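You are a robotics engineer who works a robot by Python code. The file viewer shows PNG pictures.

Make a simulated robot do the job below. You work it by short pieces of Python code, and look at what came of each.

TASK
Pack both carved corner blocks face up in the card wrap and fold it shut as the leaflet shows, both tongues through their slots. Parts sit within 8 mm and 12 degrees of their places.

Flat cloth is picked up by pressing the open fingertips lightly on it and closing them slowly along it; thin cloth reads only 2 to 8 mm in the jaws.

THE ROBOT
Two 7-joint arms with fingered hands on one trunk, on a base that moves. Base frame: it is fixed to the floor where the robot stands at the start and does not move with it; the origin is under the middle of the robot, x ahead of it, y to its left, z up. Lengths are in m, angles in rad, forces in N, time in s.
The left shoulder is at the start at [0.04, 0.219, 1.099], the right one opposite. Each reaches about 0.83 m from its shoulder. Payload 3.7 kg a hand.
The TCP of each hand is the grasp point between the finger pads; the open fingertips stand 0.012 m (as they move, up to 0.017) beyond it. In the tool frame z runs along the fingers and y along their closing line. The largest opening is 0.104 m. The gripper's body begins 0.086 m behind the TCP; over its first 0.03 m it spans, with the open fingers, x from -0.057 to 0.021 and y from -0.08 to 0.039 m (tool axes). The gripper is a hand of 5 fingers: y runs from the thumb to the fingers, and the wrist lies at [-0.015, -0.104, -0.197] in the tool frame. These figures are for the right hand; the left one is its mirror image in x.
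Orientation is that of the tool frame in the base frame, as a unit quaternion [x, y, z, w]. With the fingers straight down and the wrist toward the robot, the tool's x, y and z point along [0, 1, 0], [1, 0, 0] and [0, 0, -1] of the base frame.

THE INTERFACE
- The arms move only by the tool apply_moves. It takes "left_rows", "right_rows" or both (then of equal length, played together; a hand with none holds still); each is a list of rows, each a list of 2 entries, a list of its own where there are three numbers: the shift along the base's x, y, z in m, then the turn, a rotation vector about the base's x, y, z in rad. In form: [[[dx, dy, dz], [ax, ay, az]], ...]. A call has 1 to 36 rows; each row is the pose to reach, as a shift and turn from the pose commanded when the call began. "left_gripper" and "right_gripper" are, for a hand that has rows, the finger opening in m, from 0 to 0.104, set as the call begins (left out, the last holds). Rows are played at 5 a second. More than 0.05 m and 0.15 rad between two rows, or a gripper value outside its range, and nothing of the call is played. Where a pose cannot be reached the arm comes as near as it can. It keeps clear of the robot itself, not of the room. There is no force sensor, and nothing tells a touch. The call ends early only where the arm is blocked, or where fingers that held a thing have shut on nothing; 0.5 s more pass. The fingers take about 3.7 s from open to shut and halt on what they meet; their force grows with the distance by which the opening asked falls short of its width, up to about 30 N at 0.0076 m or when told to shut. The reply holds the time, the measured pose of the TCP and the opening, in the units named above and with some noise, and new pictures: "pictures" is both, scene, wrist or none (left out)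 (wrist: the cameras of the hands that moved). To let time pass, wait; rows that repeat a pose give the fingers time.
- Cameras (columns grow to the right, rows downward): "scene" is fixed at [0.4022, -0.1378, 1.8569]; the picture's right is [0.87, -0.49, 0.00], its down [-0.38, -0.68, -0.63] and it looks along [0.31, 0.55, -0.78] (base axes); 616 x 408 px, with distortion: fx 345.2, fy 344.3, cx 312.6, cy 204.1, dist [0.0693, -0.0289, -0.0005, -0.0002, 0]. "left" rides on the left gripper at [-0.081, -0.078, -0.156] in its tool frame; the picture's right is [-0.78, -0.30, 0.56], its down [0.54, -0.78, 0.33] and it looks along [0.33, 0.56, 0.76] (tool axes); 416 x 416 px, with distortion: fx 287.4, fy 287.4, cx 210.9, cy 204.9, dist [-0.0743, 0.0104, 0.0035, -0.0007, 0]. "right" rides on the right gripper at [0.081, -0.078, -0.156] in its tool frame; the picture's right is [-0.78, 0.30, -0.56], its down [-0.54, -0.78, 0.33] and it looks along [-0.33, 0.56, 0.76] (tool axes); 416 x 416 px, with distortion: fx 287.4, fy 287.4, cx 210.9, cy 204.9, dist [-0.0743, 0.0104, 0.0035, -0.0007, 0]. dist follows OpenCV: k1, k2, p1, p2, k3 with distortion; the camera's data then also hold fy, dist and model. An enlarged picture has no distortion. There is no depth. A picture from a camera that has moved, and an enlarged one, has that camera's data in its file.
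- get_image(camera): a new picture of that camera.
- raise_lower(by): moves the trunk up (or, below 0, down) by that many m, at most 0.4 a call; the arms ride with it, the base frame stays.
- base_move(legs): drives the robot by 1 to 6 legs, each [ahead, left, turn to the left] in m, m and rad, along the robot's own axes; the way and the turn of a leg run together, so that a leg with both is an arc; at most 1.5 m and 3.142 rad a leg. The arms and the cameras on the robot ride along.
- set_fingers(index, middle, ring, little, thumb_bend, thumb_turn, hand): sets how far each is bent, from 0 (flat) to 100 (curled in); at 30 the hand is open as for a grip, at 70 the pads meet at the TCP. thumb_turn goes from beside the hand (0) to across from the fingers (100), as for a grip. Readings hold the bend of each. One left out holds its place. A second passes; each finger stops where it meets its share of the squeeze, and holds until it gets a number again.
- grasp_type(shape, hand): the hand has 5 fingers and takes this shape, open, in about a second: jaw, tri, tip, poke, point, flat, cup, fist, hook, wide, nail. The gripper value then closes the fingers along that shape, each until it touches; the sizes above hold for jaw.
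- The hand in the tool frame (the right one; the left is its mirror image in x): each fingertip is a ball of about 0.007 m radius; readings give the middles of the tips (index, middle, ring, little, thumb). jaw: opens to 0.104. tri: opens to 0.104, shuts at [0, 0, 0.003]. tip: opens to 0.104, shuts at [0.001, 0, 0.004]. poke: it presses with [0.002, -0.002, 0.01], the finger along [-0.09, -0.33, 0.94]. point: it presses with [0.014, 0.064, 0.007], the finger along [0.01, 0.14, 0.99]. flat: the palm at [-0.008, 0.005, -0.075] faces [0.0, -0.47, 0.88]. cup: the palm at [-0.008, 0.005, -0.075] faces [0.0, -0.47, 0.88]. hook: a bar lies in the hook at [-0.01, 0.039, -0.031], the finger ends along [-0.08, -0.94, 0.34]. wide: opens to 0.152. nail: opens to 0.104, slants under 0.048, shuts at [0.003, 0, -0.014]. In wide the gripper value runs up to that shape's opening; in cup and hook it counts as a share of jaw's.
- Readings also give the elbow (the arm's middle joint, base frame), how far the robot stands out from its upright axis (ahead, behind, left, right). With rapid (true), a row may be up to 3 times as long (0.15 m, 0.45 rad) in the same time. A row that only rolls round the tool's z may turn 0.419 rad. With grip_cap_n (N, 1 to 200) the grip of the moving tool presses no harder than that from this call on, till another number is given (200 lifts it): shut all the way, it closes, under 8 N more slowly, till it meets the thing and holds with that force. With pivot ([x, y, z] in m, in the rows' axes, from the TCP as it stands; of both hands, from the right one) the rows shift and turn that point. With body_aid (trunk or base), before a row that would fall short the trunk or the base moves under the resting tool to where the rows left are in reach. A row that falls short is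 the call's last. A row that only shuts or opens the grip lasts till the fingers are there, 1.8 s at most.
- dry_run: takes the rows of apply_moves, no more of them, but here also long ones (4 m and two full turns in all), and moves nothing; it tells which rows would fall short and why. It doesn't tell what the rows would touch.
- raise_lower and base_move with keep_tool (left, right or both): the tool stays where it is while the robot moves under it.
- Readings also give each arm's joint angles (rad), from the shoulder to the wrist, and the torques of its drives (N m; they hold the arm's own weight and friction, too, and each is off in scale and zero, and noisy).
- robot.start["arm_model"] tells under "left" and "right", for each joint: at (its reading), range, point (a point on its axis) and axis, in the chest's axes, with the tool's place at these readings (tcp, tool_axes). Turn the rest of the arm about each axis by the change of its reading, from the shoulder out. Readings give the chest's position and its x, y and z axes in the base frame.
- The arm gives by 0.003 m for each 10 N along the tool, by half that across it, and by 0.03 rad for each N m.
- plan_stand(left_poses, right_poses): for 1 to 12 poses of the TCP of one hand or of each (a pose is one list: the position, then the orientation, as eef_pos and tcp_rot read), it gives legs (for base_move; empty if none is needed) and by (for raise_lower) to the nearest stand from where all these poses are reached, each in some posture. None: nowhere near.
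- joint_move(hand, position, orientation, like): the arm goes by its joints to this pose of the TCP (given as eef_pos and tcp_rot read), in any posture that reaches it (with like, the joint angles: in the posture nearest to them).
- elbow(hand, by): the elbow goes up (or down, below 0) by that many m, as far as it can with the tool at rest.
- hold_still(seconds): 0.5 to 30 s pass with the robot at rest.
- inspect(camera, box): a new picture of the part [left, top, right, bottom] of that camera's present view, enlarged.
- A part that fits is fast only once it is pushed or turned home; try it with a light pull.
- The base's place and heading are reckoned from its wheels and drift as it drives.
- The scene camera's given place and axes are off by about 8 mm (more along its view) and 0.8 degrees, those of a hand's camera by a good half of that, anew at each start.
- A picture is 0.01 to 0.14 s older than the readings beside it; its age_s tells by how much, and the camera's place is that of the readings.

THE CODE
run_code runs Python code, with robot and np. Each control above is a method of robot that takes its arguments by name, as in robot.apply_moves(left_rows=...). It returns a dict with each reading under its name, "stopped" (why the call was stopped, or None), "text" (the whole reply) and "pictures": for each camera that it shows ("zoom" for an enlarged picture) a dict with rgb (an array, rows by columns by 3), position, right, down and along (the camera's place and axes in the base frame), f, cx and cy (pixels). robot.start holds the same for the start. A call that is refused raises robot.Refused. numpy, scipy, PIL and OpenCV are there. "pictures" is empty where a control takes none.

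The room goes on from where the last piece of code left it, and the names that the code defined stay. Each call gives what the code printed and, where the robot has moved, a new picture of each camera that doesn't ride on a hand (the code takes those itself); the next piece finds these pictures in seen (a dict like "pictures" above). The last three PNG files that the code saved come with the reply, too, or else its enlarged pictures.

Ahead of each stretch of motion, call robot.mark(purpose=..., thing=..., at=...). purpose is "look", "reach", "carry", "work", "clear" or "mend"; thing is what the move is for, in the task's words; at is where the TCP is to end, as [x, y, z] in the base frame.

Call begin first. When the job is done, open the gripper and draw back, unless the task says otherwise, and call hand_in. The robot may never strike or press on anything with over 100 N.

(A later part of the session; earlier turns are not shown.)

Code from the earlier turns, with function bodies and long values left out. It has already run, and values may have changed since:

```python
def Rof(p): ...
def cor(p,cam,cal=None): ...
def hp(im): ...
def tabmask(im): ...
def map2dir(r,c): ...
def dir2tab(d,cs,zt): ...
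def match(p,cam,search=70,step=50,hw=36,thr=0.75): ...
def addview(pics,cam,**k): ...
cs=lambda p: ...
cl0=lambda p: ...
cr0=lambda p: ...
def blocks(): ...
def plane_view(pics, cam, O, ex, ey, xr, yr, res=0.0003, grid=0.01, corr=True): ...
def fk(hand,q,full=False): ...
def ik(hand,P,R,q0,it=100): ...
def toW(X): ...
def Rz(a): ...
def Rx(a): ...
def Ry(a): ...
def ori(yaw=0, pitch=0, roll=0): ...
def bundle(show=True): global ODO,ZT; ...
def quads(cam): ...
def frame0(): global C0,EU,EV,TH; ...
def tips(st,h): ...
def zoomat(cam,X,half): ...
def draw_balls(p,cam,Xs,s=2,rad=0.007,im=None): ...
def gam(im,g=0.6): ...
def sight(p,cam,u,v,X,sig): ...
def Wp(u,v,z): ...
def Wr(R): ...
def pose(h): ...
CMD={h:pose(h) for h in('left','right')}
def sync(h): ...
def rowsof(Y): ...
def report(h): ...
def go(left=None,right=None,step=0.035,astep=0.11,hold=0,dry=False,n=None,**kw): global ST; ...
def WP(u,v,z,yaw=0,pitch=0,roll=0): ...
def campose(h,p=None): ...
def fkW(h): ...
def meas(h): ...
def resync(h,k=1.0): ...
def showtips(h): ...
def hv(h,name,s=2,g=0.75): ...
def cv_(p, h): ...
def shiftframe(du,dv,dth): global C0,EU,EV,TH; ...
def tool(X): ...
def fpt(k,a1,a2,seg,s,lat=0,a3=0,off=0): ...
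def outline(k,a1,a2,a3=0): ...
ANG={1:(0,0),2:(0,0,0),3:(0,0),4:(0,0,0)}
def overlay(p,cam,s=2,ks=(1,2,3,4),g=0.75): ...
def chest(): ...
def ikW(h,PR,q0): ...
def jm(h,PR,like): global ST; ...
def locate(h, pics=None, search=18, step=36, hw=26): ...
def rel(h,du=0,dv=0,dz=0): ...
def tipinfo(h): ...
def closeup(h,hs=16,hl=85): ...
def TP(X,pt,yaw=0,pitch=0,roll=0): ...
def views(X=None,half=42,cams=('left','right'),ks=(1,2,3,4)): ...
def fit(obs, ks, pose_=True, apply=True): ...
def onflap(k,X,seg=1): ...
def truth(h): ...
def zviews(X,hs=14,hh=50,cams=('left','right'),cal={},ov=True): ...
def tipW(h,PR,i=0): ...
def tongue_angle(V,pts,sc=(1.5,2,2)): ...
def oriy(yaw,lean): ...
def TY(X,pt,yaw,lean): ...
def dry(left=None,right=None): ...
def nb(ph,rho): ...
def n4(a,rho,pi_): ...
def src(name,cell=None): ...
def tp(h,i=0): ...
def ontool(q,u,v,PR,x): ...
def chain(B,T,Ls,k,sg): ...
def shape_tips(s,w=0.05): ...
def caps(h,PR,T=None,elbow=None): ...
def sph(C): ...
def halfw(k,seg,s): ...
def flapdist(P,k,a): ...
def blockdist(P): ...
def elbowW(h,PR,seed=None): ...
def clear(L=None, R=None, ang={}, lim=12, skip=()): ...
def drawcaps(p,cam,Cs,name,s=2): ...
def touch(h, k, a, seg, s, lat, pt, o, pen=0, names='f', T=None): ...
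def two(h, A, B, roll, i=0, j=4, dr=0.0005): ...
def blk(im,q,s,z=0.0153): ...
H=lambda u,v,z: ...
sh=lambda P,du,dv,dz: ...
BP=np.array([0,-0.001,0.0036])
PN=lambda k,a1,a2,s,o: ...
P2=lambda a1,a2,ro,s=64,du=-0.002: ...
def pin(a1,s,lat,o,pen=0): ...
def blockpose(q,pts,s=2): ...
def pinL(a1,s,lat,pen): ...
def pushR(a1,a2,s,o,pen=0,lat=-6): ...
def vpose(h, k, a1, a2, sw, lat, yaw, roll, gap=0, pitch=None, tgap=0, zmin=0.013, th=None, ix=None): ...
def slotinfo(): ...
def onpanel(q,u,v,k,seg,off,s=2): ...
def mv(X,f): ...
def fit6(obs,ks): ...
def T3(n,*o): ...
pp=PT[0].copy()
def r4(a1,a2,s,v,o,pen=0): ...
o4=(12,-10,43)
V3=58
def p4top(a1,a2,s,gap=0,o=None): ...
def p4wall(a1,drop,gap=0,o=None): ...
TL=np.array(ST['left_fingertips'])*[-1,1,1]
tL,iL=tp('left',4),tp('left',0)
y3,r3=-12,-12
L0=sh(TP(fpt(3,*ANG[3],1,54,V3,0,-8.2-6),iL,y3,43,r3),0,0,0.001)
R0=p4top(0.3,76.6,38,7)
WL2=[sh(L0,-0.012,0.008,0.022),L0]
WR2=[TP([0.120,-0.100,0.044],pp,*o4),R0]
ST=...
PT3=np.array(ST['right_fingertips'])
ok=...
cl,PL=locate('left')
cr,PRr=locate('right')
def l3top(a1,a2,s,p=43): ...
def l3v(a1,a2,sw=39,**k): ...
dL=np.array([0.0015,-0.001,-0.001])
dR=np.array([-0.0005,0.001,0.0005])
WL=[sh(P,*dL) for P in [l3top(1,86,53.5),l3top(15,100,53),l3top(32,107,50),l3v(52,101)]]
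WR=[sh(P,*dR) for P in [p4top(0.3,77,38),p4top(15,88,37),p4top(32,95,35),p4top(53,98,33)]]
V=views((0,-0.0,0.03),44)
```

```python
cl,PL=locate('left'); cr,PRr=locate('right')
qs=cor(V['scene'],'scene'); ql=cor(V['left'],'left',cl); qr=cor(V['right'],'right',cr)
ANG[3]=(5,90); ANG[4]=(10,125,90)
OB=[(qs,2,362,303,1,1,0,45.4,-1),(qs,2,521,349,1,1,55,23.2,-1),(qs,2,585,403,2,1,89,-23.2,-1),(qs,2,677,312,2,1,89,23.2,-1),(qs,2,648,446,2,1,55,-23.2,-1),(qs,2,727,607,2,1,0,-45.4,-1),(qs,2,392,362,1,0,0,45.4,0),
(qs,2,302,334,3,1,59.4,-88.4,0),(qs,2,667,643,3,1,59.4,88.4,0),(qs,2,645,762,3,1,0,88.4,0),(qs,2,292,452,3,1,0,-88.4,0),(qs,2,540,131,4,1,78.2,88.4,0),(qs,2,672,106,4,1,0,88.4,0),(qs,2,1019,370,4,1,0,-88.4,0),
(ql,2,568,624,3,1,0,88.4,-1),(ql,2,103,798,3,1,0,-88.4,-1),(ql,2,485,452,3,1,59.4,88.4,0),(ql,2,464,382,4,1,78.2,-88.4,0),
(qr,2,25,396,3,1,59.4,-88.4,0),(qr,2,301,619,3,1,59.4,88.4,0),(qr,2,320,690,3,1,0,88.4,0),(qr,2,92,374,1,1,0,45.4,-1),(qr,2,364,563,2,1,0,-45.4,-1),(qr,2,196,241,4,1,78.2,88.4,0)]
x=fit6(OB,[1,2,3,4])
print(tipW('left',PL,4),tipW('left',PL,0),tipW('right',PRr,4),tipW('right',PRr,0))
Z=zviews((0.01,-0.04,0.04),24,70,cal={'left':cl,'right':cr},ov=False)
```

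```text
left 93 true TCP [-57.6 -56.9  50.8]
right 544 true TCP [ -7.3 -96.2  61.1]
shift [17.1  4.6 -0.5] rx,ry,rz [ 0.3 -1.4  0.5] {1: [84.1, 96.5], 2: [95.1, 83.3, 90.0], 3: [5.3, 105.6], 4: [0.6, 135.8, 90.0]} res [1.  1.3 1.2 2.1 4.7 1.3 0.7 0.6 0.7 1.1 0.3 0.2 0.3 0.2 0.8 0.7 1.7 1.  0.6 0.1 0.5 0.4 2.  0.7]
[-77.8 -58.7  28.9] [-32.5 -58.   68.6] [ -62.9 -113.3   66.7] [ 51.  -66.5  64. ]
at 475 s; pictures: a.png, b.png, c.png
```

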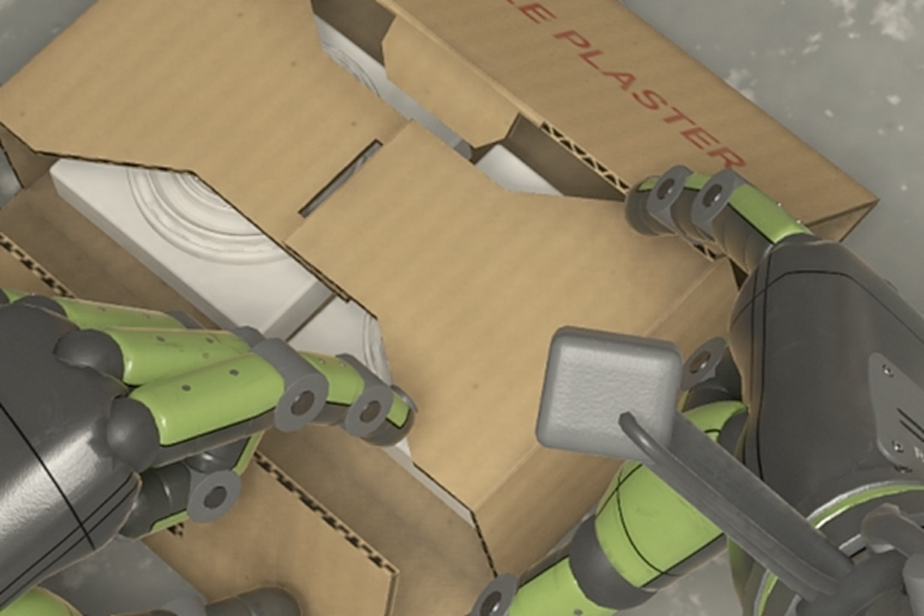

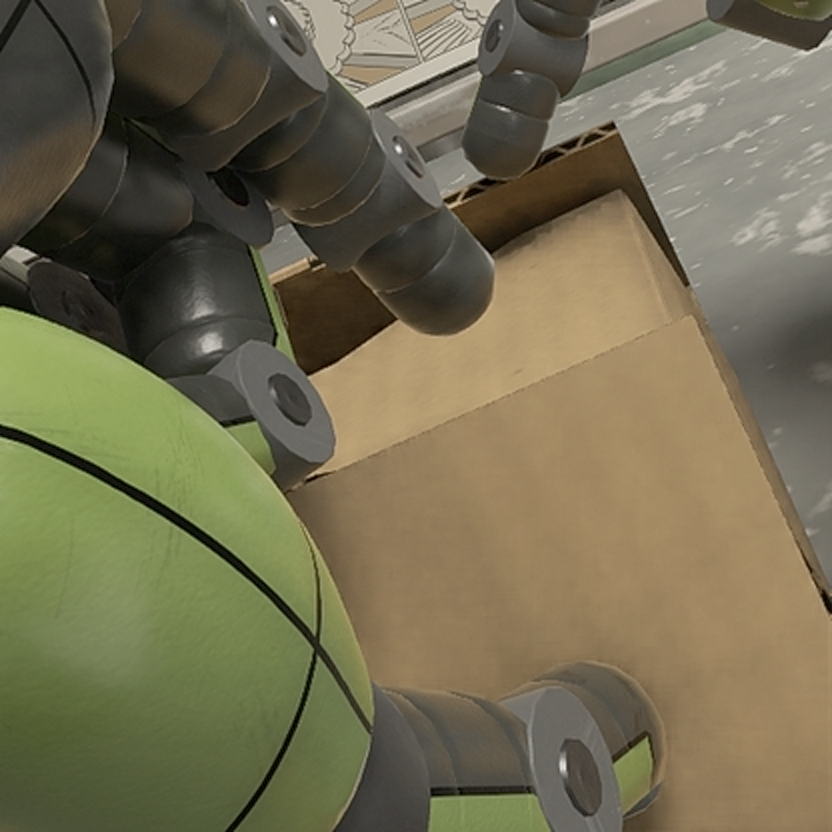

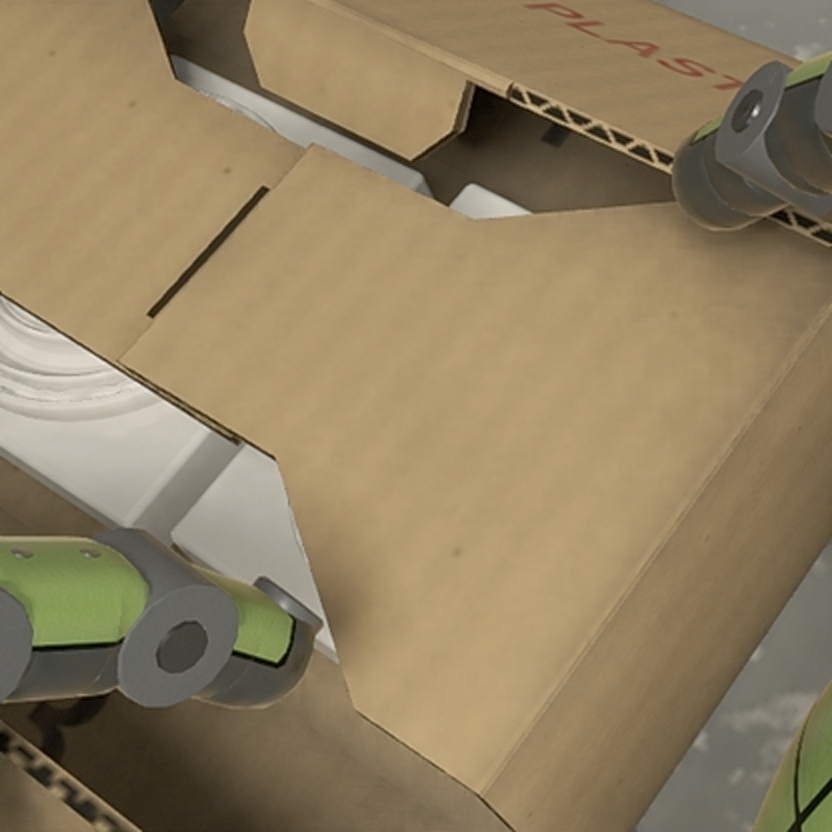

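```python
shiftframe(0.0165,0.0045,0.5); ANG[3]=(4,106); ANG[4]=(1.5,136,90)
print(onflap(4,PRr[0]+PRr[1]@tp('right',0)),onflap(3,PL[0]+PL[1]@tp('left',4)))
PT3=np.array(ST['right_fingertips'])
def orip(beta,rho):
    b,r_=np.radians(beta),np.radians(rho); y=np.array([np.cos(b),0,np.sin(b)]); z=np.cos(r_)*np.array([np.sin(b),0,-np.cos(b)])+np.sin(r_)*np.array([0,1.,0]); return np.column_stack([np.cross(y,z),y,z])
def pinchP(k,a1,a2,s,v,beta,rho=-22,off=0):
    X=fpt(k,a1,a2,1,s,v if k==4 else -v,0,off); R=Wr(orip(beta,rho)); return (Wp(*X)-R@np.array(BP),R)
TC=shape_tips('tip',0.002); TO=shape_tips('tip',0.035)
for oA in [(32,18,28),(45,15,35)]:
  A=TP([0.0,-0.082,0.049],pp,*oA); print(oA,(toW(A[0]+A[1]@PT3[4])*1000).round(0))
oA=(35,0,33); A=TP([0.0,-0.082,0.049],pp,*oA); print(oA,(toW(A[0]+A[1]@PT3[4])*1000).round(0),elbowW('right',A)[1].round(2))
for k,a1,a2,s,be,T in [(4,0,80,62,-5,TO),(4,10,95,62,10,TC),(4,35,85,62,25,TC),(4,60,80,62,42,TC),(3,0,87,44,3,TO),(3,10,98,44,-12,TC),(3,35,88,44,-25,TC),(3,62,82,44,-38,TC)]:
    L=pinchP(k,a1,a2,s,-55,be); print(k,a1,(toW(L[0])*1000).round(0),elbowW('left',L)[1].round(2),end=' ')
    clear((L,T),(A,PT3),{4:(a1,a2,90) if k==4 else (28,78,90),3:(a1,a2) if k==3 else (0,87)},14)
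```

```text
frame [0.5107 0.416  0.8385] 19.59536190427127
[ 87.2 -71.3  -3.6] [ 22.4  62.3 -10.1]
(32, 18, 28) [-101. -137.    7.]
(45, 15, 35) [ -89. -159.   13.]
(35, 0, 33) [ -94. -160.   39.] [ 1.79  0.46 -2.38  1.4  -0.01  0.38  2.48]
4 0 [108. -54.  65.] [ 1.37  0.18 -1.35  0.78  1.27 -0.89  0.71] L-F4: f11 6,f12 7,f21 5,f22 6,f30 13,f31 7,f32 9 | R-F2: f02 1 | hands t1/f01 58
4 10 [ 79. -54.  73.] [ 1.28  0.41 -1.39  1.29  0.8  -0.78  1.15] L-F4: f01 12,f02 1,f11 7,f12 8,f21 5,f22 7,f31 8,f32 9,t1 12,t2 -1 | R-F2: f02 1 | hands t1/f01 44
4 35 [ 56. -54.  86.] [ 1.13  0.51 -1.31  1.57  0.29 -0.78  1.42] L-F4: f01 12,f02 1,f11 7,f12 8,f21 5,f22 7,f31 8,f32 9,t1 12,t2 -1 | R-F2: f02 1 | hands t1/f01 32
4 60 [ 23. -54.  86.] [ 0.86  0.55 -1.2   1.75 -0.32 -0.76  1.62] L-F4: f01 13,f02 1,f11 8,f12 9,f21 6,f22 7,f31 8,f32 9,t1 11,t2 -1 | R-F2: f02 1 | R-F4: f00 7,f01 6 | hands t2/f01 21
3 0 [-95. -54.  49.] [ 1.1   0.65 -1.35  1.99  0.59 -1.13  1.49] L-F3: f11 7,f12 8,f21 6,f22 7,f31 8,f32 10 | R-F2: f02 1 | hands f01/f02 53
3 10 [-77. -54.  54.] [ 1.27  0.58 -1.4   1.75  1.03 -1.13  1.34] L-F3: f01 10,f02 1,f11 6,f12 7,f21 5,f22 7,f30 14,f31 8,f32 10,t2 -1 | R-F2: f02 1 | hands f00/f02 46
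3 35 [-59. -54.  67.] [ 1.37  0.48 -1.42  1.46  1.37 -1.22  1.14] L-F3: f01 9,f02 1,f11 6,f12 7,f21 5,f22 7,f30 13,f31 8,f32 10,t2 -1 | R-F2: f02 1 | hands f01/f02 35
3 62 [-31. -54.  69.] [ 1.4   0.28 -1.39  1.    1.59 -1.39  0.89] L-F2: f02 13 | L-F3: f01 7,f02 0,f11 6,f12 7,f21 5,f22 7,f30 12,f31 8,f32 11,t2 -1 | L-F4: f00 12,palm 6,f10 7,f20 12 | R-F2: f02 1 | hands f01/f02 20
at 475 s; pictures: none, as the robot has not moved
```

```python
oA=(35,6,33)
XR=toW(CMD['right'][0]+CMD['right'][1]@pp); XL=toW(CMD['left'][0]+CMD['left'][1]@tL); print(XR*1000,XL*1000)
WR=[TP(XR+[0.016,0,0.013],pp,*o4),TP(XR+[0.034,-0.004,0.024],pp,*o4),TP([0.050,-0.092,0.090],pp,20,-5,40),TP([0.004,-0.084,0.062],pp,*oA)]
WL=[rel('left',-0.010,0,0.001),rel('left',-0.020,0.002,0.010),TP([-0.116,-0.052,0.065],tL,-10,36,-16),TP([-0.098,-0.040,0.098],tL,-6,25,-20)]
for l,w,a3,a4 in zip(WL,WR,[(1,88)]*4,[(1,122,90),(1,100,90),(0,80,90),(0,80,90)]): clear((l,TL),(w,PT3),{3:a3,4:a4},10)
r=go(left=WL,right=WR,n=14,dry=True)
if 'every row' in r['text']:
    robot.mark(purpose='mend',thing='flaps 3 and 4 of the card wrap (fingers slid off the tops)',at=WR[-1][0].tolist())
    r=go(left=WL,right=WR,n=14)
    ANG[3]=(0.8,86); ANG[4]=(0.5,78,90)
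    V=views((0,-0.0,0.03),44)
```

```text
[ 34.1214 -68.8004  63.3678] [-93.9383 -62.6826  25.6407]
L-F3: f11 4,f12 5,f21 5,f22 6,f31 9,t2 1 | R-F4: f02 2 | hands f02/t2 39
R-F4: f02 7 | hands f02/t2 49
hands f02/t2 83
hands f02/f01 73
14 rows every row is in reach
left fingertips at the last pose, as now bent (base frame): [[0.483, 0.37, 0.962], [0.428, 0.376, 0.99], [0.418, 0.391, 0.99], [0.411, 0.402, 0.992], [0.433, 0.349, 0.94]]
right fingertips at the last pose, as now bent (base frame): [[0.543, 0.337, 0.901], [0.536, 0.248, 0.928], [0.547, 0.235, 0.924], [0.557, 0.228, 0.921], [0.475, 0.235, 0.879]]
left W [-70.2 -36.  117.3] err [0.1 1.5 4.6] aerr 0.5 w 0.0444 q [ 1.28  0.72 -1.53  2.14  0.24 -1.15  1.76] elbow [-0.32  0.33  0.25]
right W [ -43.4 -129.2   49.4] err [ 0.7 -2.5  0.9] aerr 0.4 w 0.1082 q [ 1.78  0.54 -2.35  1.51  0.11  0.24  2.31] elbow [-0.26 -0.46  0.37]
at 478 s; pictures: scene, a.png, b.png, c.png
```

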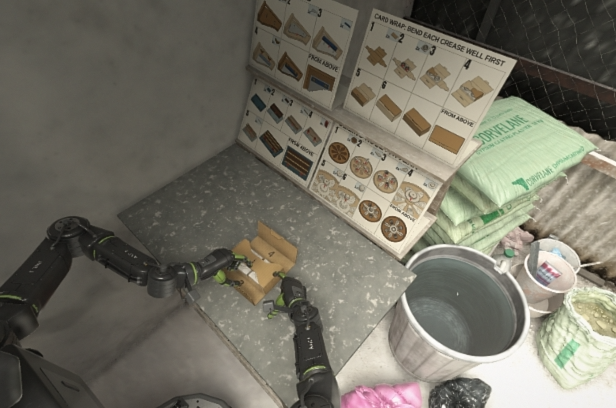

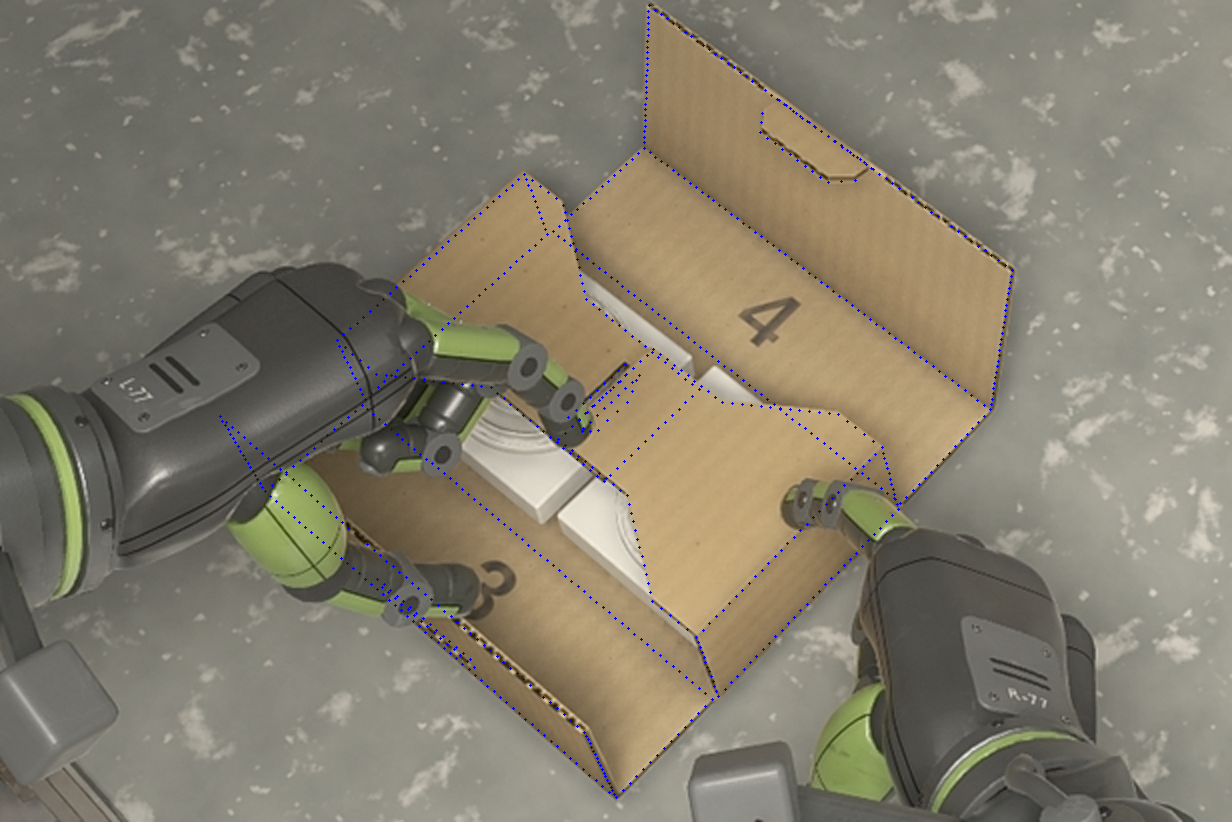

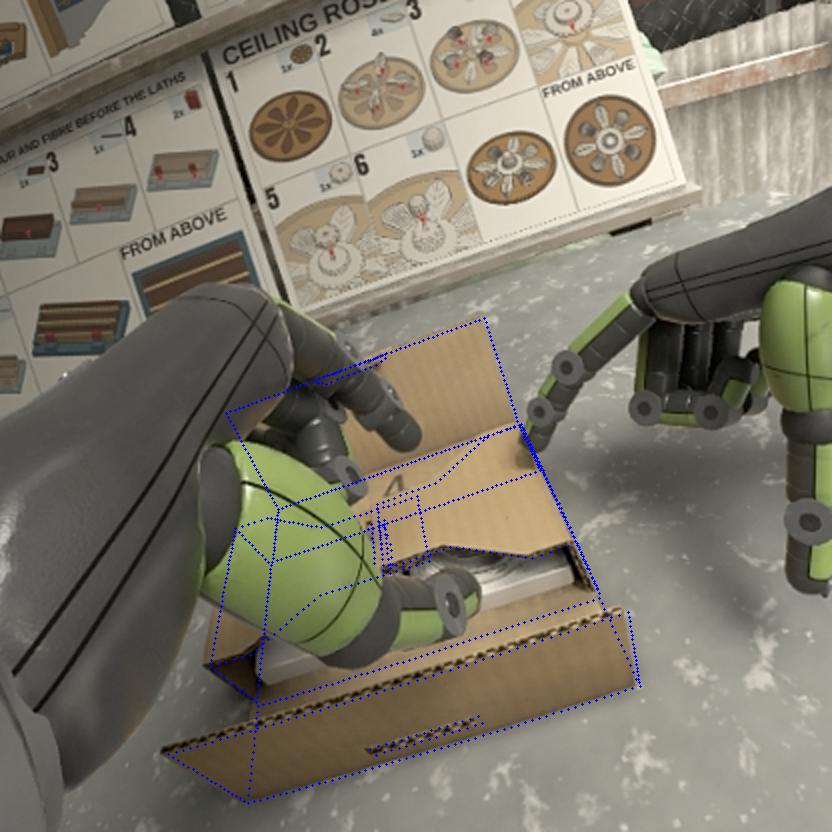

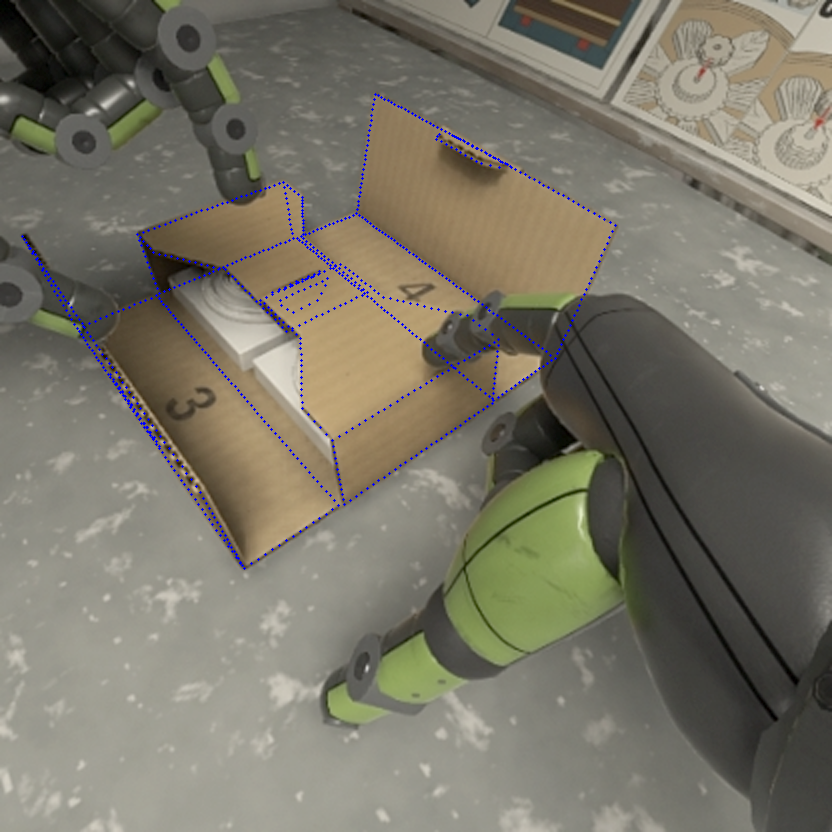

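```python
cr,PRr=locate('right'); X=tipW('right',PRr,0); print(X); tipinfo('right')
d=(np.array([4,-81.5,49.8])-X)/1000
WR=[rel('right',d[0],d[1],d[2]+0.003),rel('right',*d),rel('right',d[0]-0.001,d[1]-0.002,d[2]-0.0075)]
G4=pinchP(4,0.5,78,64,-55,2)
WL=[sh(pinchP(4,0.5,78,64,-55,14),-0.075,0.012,0.045),sh(pinchP(4,0.5,78,64,-55,5),-0.008,0.010,0.032),sh(G4,0.001,0,-0.001)]
r=go(left=WL,right=WR,n=15,dry=True)
if 'every row' in r['text']:
    robot.mark(purpose='reach',thing='flap 4 of the card wrap',at=G4[0].tolist())
    r=go(left=WL,right=WR,n=15,left_gripper=0.028)
    cl,PL=locate('left'); cr,PRr=locate('right')
    print(onflap(4,PL[0]+PL[1]@tp('left',4)),onflap(4,PL[0]+PL[1]@tp('left',0)),tipW('right',PRr,0)); tipinfo('left'); tipinfo('right')
    V=views((0.02,-0.02,0.03),44)
```

```text
right 346 true TCP [ -44.1 -130.2   48. ]
[  2.1 -87.7  61.1]
right tq [17.02, -0.97, 6.8, -2.14, 0.09, -0.05, -0.02] idx [0.014, 0.0625, 0.0001] th [0.0002, -0.0584, 0.0026] w 0.1082
15 rows every row is in reach
left fingertips at the last pose, as now bent (base frame): [[0.661, 0.414, 0.905], [0.619, 0.428, 0.948], [0.61, 0.444, 0.95], [0.604, 0.455, 0.952], [0.604, 0.394, 0.904]]
right fingertips at the last pose, as now bent (base frame): [[0.541, 0.341, 0.881], [0.535, 0.252, 0.909], [0.547, 0.24, 0.905], [0.556, 0.232, 0.902], [0.474, 0.24, 0.86]]
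left W [111.6 -50.6  69.3] err [0.1 3.3 2.6] aerr 0.2 w 0.0262 q [ 1.42  0.28 -1.53  0.96  1.23 -0.74  0.9 ] elbow [-0.24  0.2   0.28]
right W [ -42.2 -124.6   32.6] err [ 0.8 -2.   2.9] aerr 1.5 w 0.1108 q [ 1.71  0.55 -2.3   1.48  0.11  0.23  2.26] elbow [-0.26 -0.46  0.35]
left 177 true TCP [110.6 -50.7  68.9]
right 324 true TCP [ -42.6 -125.1   31.3]
[ 61.5 -51.9  19.5] [ 70.3 -54.  -22.3] [  4.6 -80.5  49. ]
left tq [13.94, -0.02, 6.86, 0.96, -0.29, 0.92, 0.05] idx [-0.0019, 0.021, 0.0045] th [-0.0001, -0.0217, 0.0027] w 0.0262
right tq [12.74, -1.5, 3.73, -1.86, -0.21, -0.34, -0.03] idx [0.0169, 0.0651, -0.0018] th [0.0002, -0.0584, 0.0026] w 0.1108
at 482 s; pictures: scene, a.png, b.png, c.png
```

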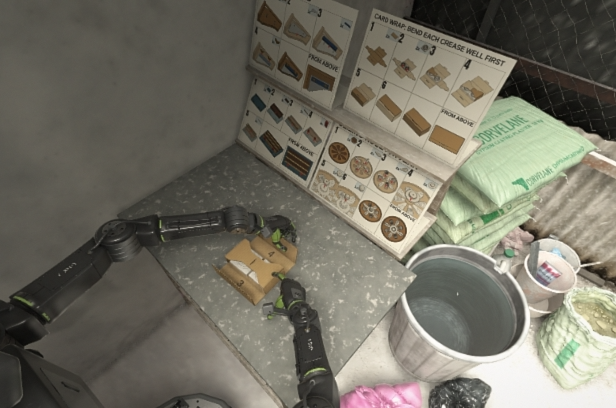

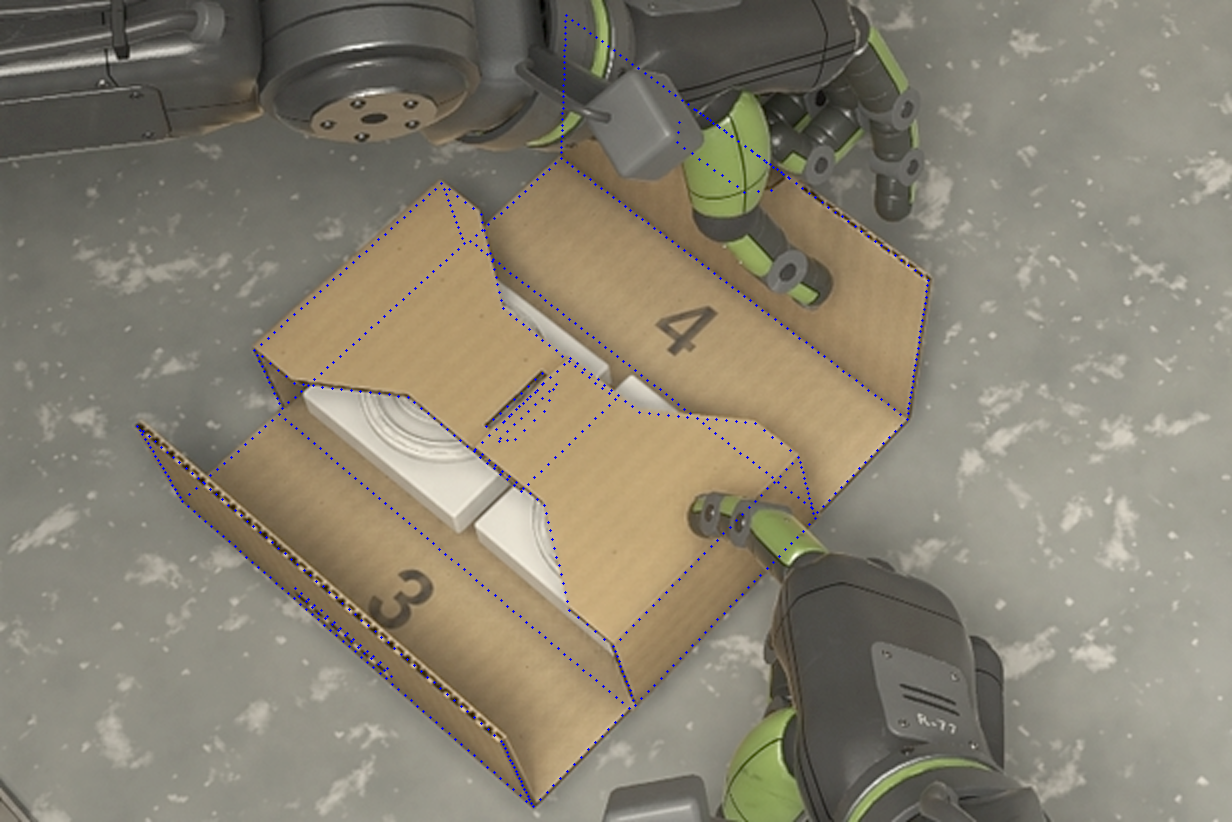

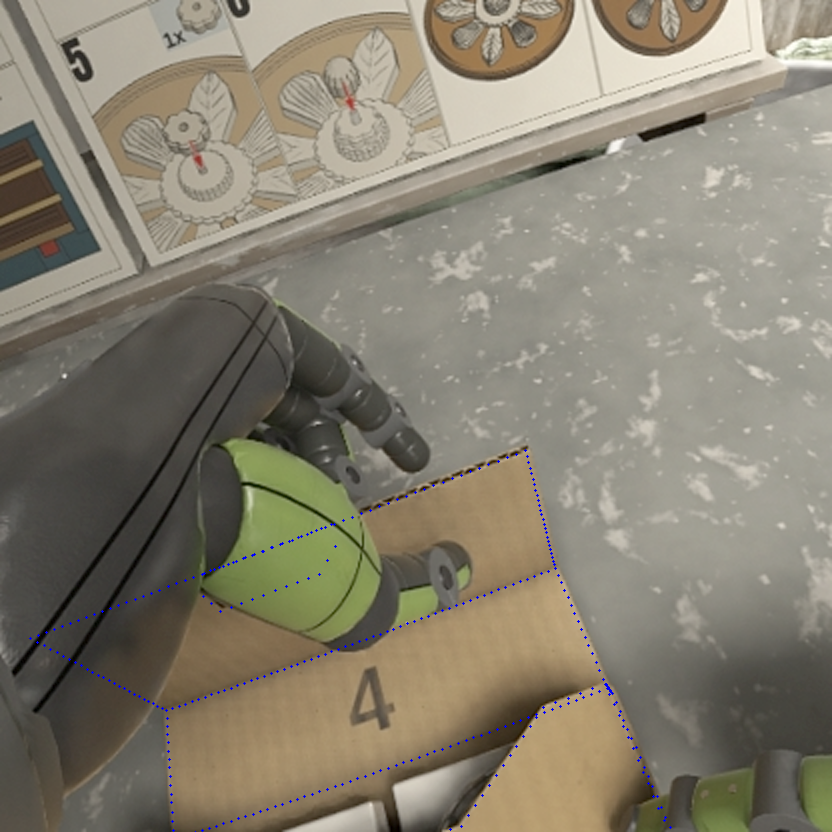

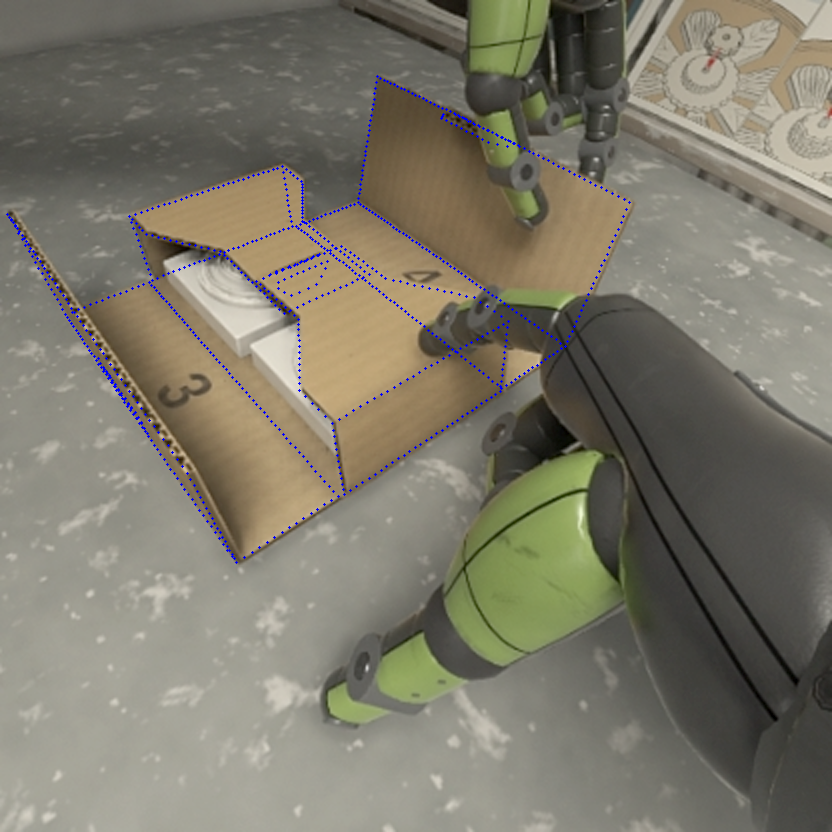

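```python
robot.mark(purpose='work',thing='base crease of flap 4 of the card wrap',at=pinchP(4,60,80,65,-55,44)[0].tolist())
r=go(left=[CMD['left']],n=1,left_gripper=0.0,grip_cap_n=8)
tipinfo('left'); PL=pose('left'); print(onflap(4,PL[0]+PL[1]@tp('left',4)),onflap(4,PL[0]+PL[1]@tp('left',0)))
if ST['left_width']<0.006 and not r['stopped']:
    WL=[sh(pinchP(4,a1,a2,65,-55,be),0,0,0.0) for a1,a2,be in [(9,87,11),(27,86,23)]]
    r=go(left=WL,n=9)
    ANG[4]=(27,86,90)
    V=views((0.02,-0.02,0.03),44); tipinfo('left'); tipinfo('right')
```

```text
left W [111.3 -50.3  68.9] err [-0.3  3.4  2.2] aerr 0.6 w 0.0 q [ 1.42  0.28 -1.53  0.95  1.24 -0.74  0.89] elbow [-0.24  0.2   0.27]
left tq [13.64, -0.44, 6.54, 0.57, -0.44, 0.87, -0.02] idx [-0.0018, 0.0023, 0.0027] th [-0.0001, -0.011, 0.0036] w 0.0
[ 63.4 -51.8   8.2] [ 67.8 -53.   -4.4]
left W [ 66.1 -49.5  88.5] err [-0.1  4.3  2.1] aerr 1.0 w 0.0 q [ 1.31  0.51 -1.54  1.53  0.39 -0.73  1.56] elbow [-0.28  0.27  0.25]
left tq [14.26, -1.25, 9.85, 2.7, -0.78, 1.54, 0.13] idx [-0.0019, 0.0038, 0.0041] th [-0.0003, -0.0079, 0.002] w 0.0
right tq [13.13, -1.34, 3.04, -1.71, -0.27, -0.39, -0.02] idx [0.0182, 0.0655, -0.0009] th [0.0002, -0.0584, 0.0026] w 0.1108
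at 487 s; pictures: scene, a.png, b.png, c.png
```

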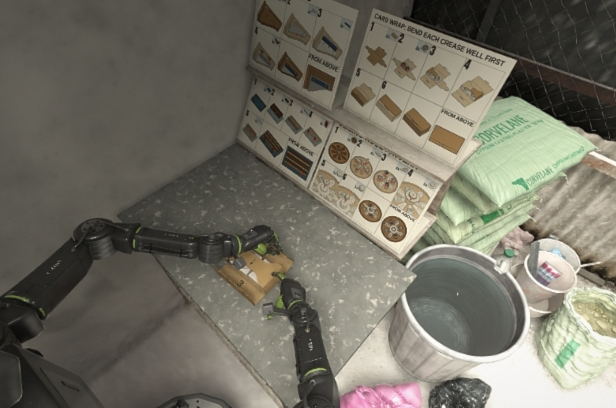

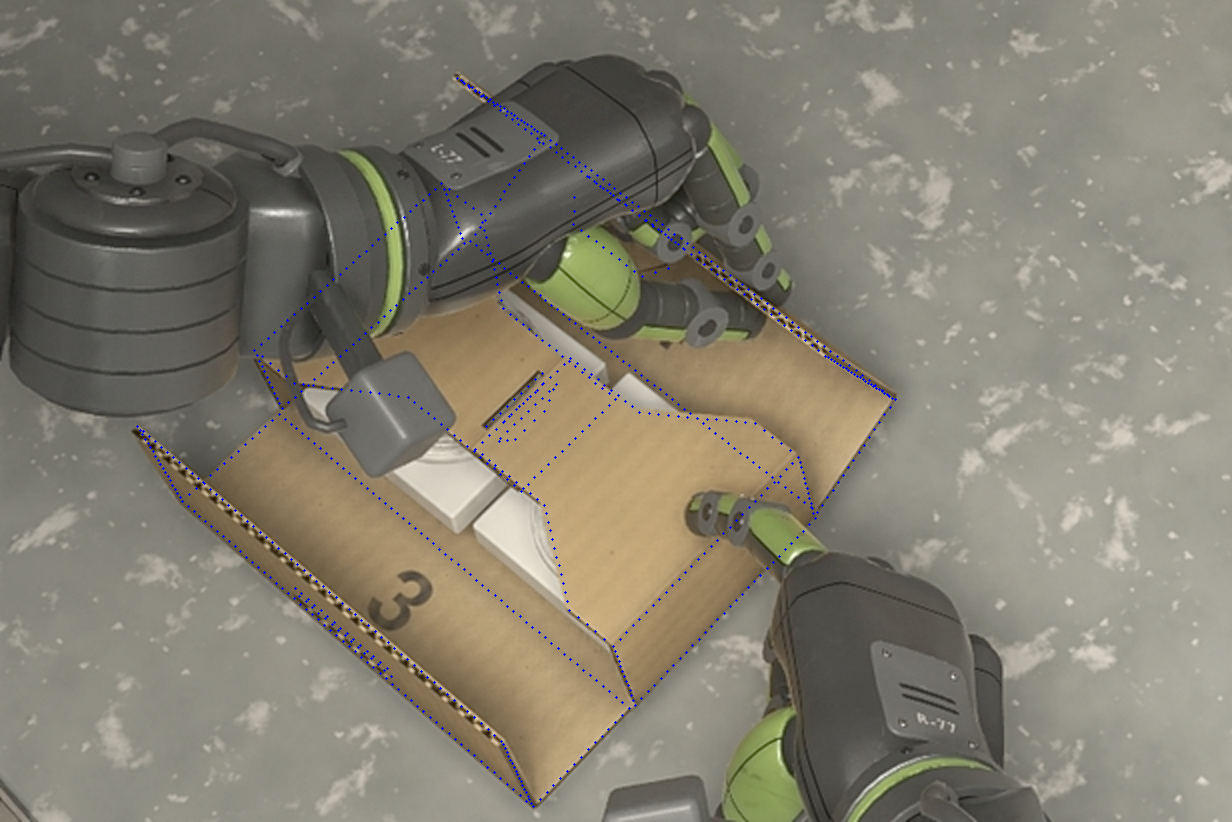

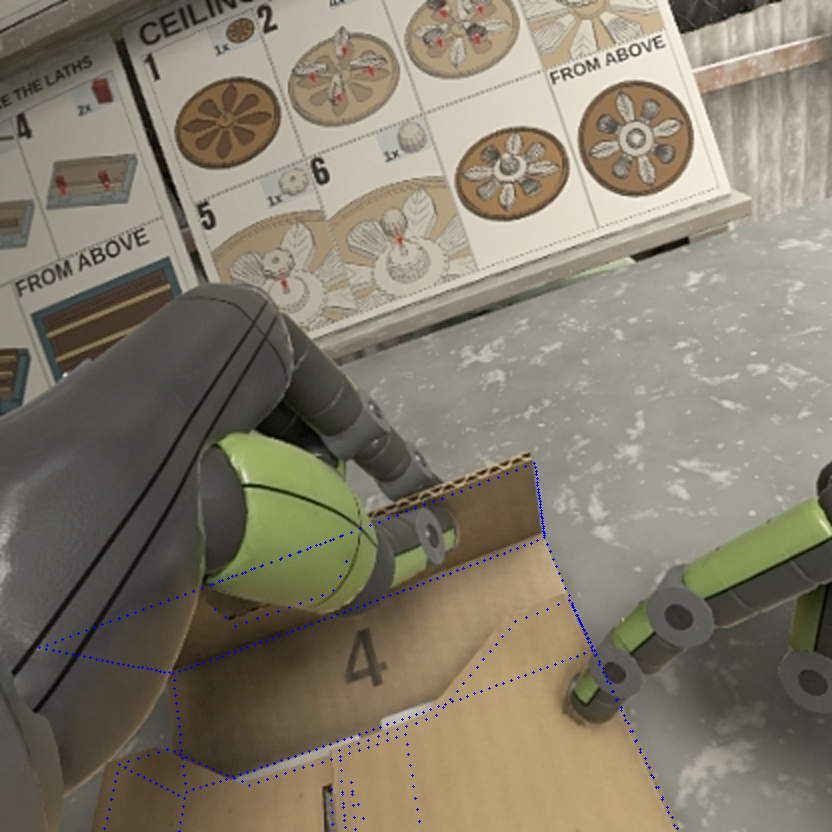

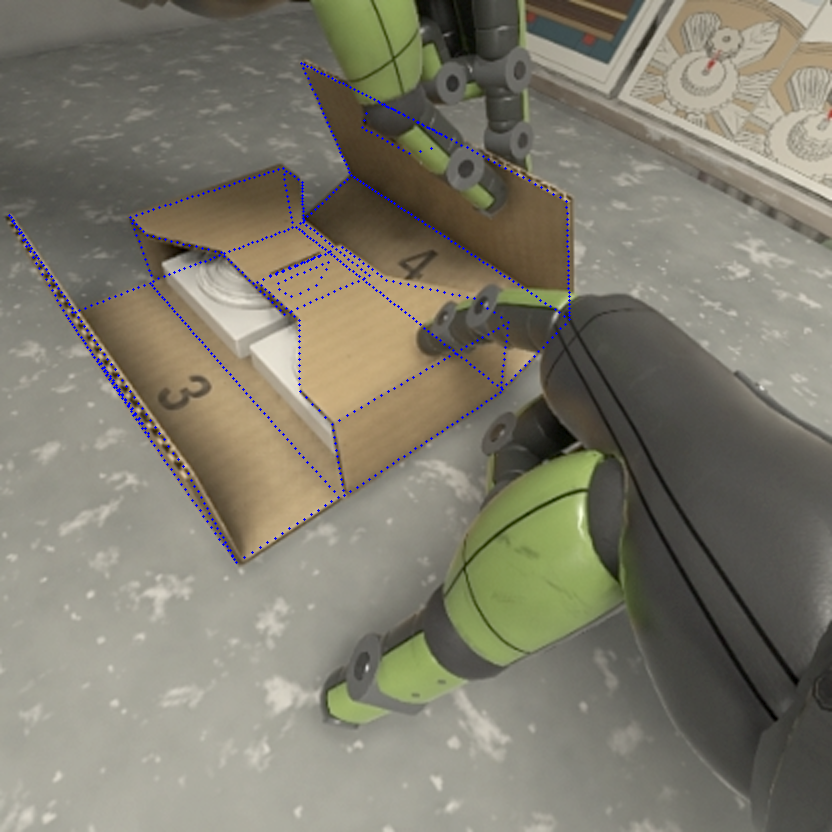

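```python
WL=[sh(pinchP(4,a1,a2,65,-55,be),0,0,0.0) for a1,a2,be in [(44,83,35),(60,80,46)]]
r=go(left=WL,n=8)
if not r['stopped']: ST=robot.hold_still(seconds=6)
ANG[4]=(60,80,90)
V=views((0.02,-0.02,0.03),44); tipinfo('left'); tipinfo('right')
```

```text
left W [ 21.  -49.2  92.8] err [-0.7  4.5  5.1] aerr 0.4 w 0.0 q [ 0.99  0.6  -1.4   1.76 -0.45 -0.82  1.86] elbow [-0.32  0.29  0.17]
left tq [11.19, -0.13, 7.71, 4.34, -1.27, 0.4, 0.18] idx [-0.0019, 0.0038, 0.0041] th [-0.0003, -0.0079, 0.002] w 0.0
right tq [13.29, -1.74, 4.2, -1.86, -0.21, -0.36, -0.04] idx [0.0177, 0.0642, -0.0011] th [0.0002, -0.0584, 0.0026] w 0.1108
at 495 s; pictures: scene, a.png, b.png, c.png
```

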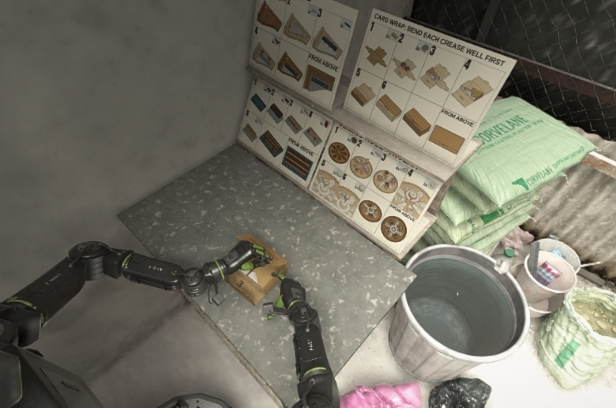

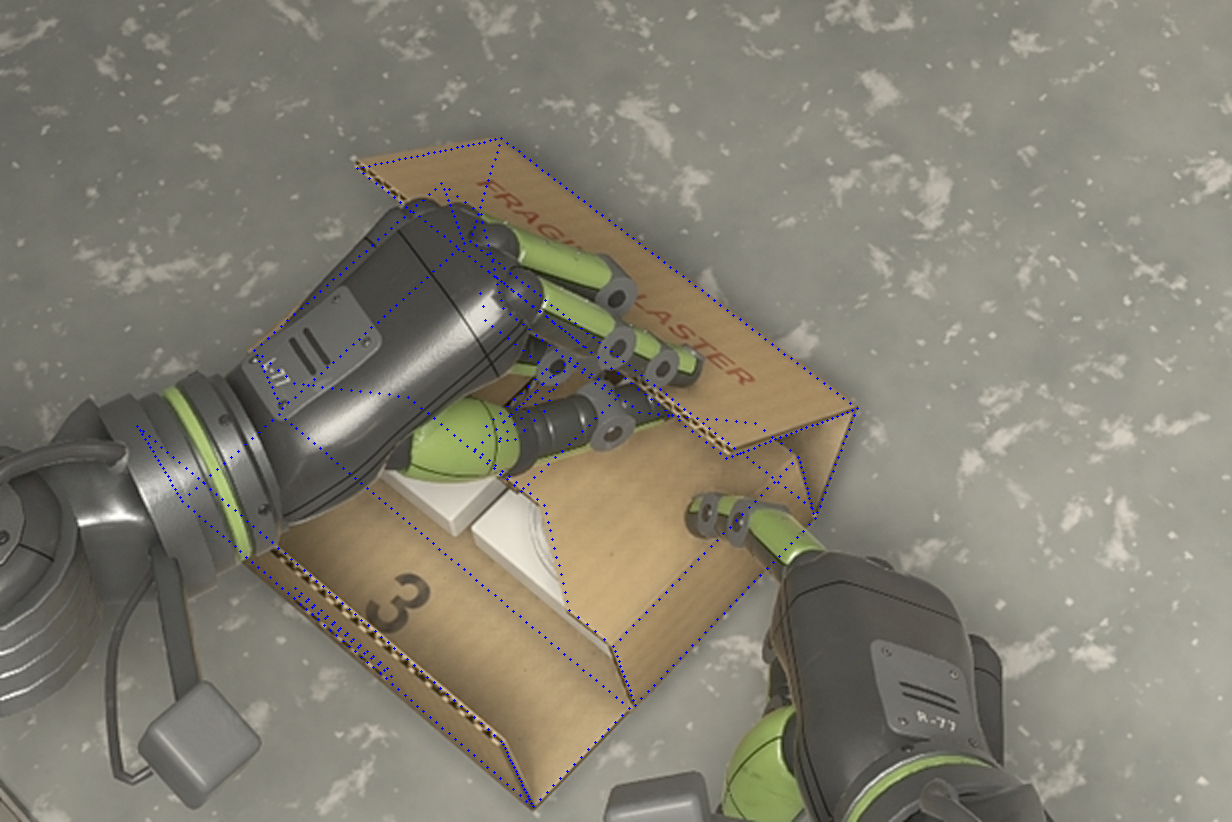

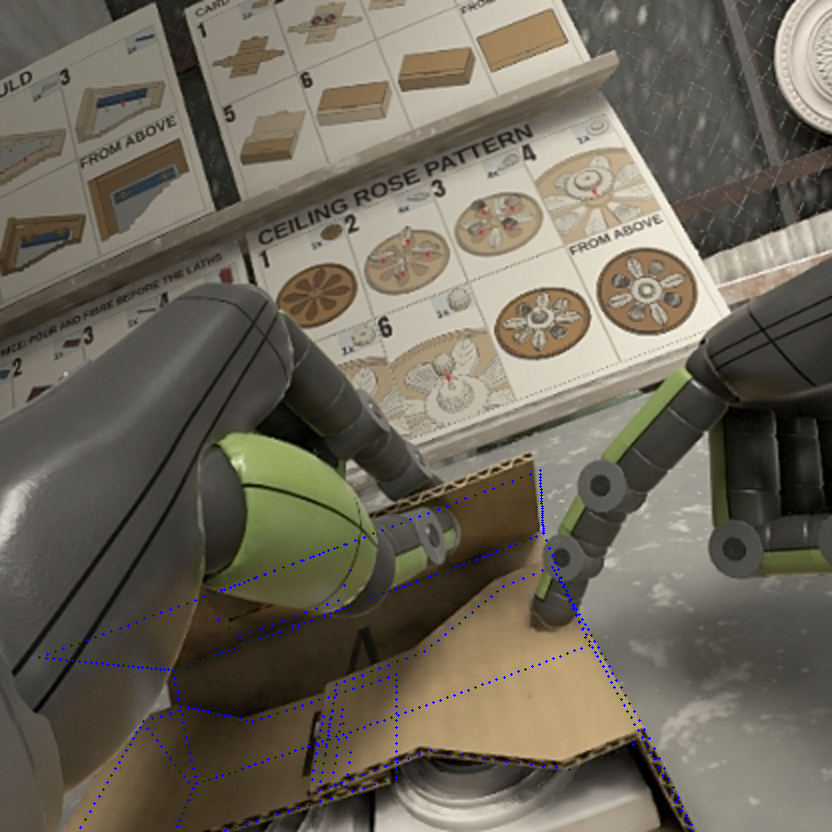

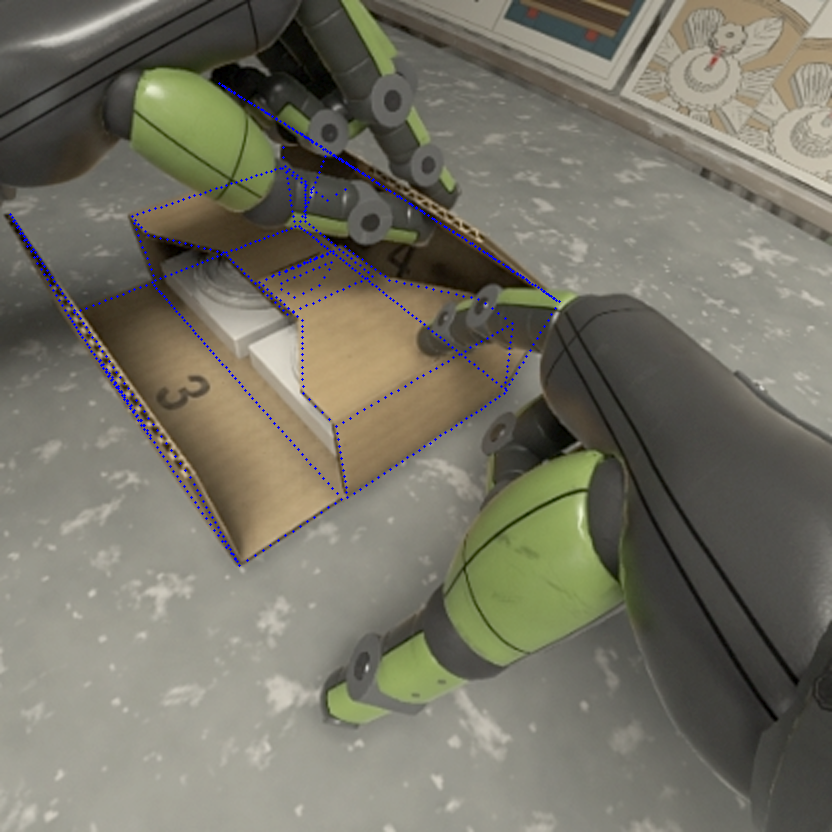

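```python
G3=sh(pinchP(3,0.8,86,45,-58,2),0.001,0,-0.002)
WL=[pinchP(4,45,79,65,-55,35),pinchP(4,33,78,66,-55,24),pinchP(4,33,78,98,-52,20),sh(pinchP(3,0.8,86,45,-58,10),0.07,0.008,0.068),sh(G3,0.003,0.006,0.035),G3]
r=go(left=WL,step=0.014,dry=True)
if 'every row' in r['text']:
    robot.mark(purpose='reach',thing='flap 3 of the card wrap',at=G3[0].tolist())
    r=go(left=WL,step=0.014,left_gripper=0.028)
    ANG[4]=(30,78,90)
    cl,PL=locate('left')
    print(onflap(3,PL[0]+PL[1]@tp('left',4)),onflap(3,PL[0]+PL[1]@tp('left',0))); tipinfo('left'); tipinfo('right')
    V=views((0.0,-0.02,0.03),44)
```

```text
21 rows every row is in reach
left fingertips at the last pose, as now bent (base frame): [[0.446, 0.332, 0.887], [0.427, 0.361, 0.941], [0.42, 0.377, 0.94], [0.413, 0.389, 0.941], [0.433, 0.33, 0.887]]
left W [-93.2 -55.1  52.2] err [0.  1.6 4.1] aerr 0.4 w 0.0274 q [ 1.34  0.66 -1.61  1.98  0.67 -1.03  1.66] elbow [-0.29  0.31  0.26]
left 250 true TCP [-93.8 -55.3  51.1]
[ 47.1  57.1 -20. ] [45.2 56.6 22.8]
left tq [10.19, -0.02, 7.75, 1.24, -0.9, 0.3, 0.06] idx [0.0, 0.0208, 0.0037] th [-0.0006, -0.022, 0.0032] w 0.0274
right tq [12.97, -1.85, 3.61, -1.89, -0.24, -0.32, -0.07] idx [0.0173, 0.0654, -0.0009] th [0.0002, -0.0584, 0.0026] w 0.1111
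at 500 s; pictures: scene, a.png, b.png, c.png
```

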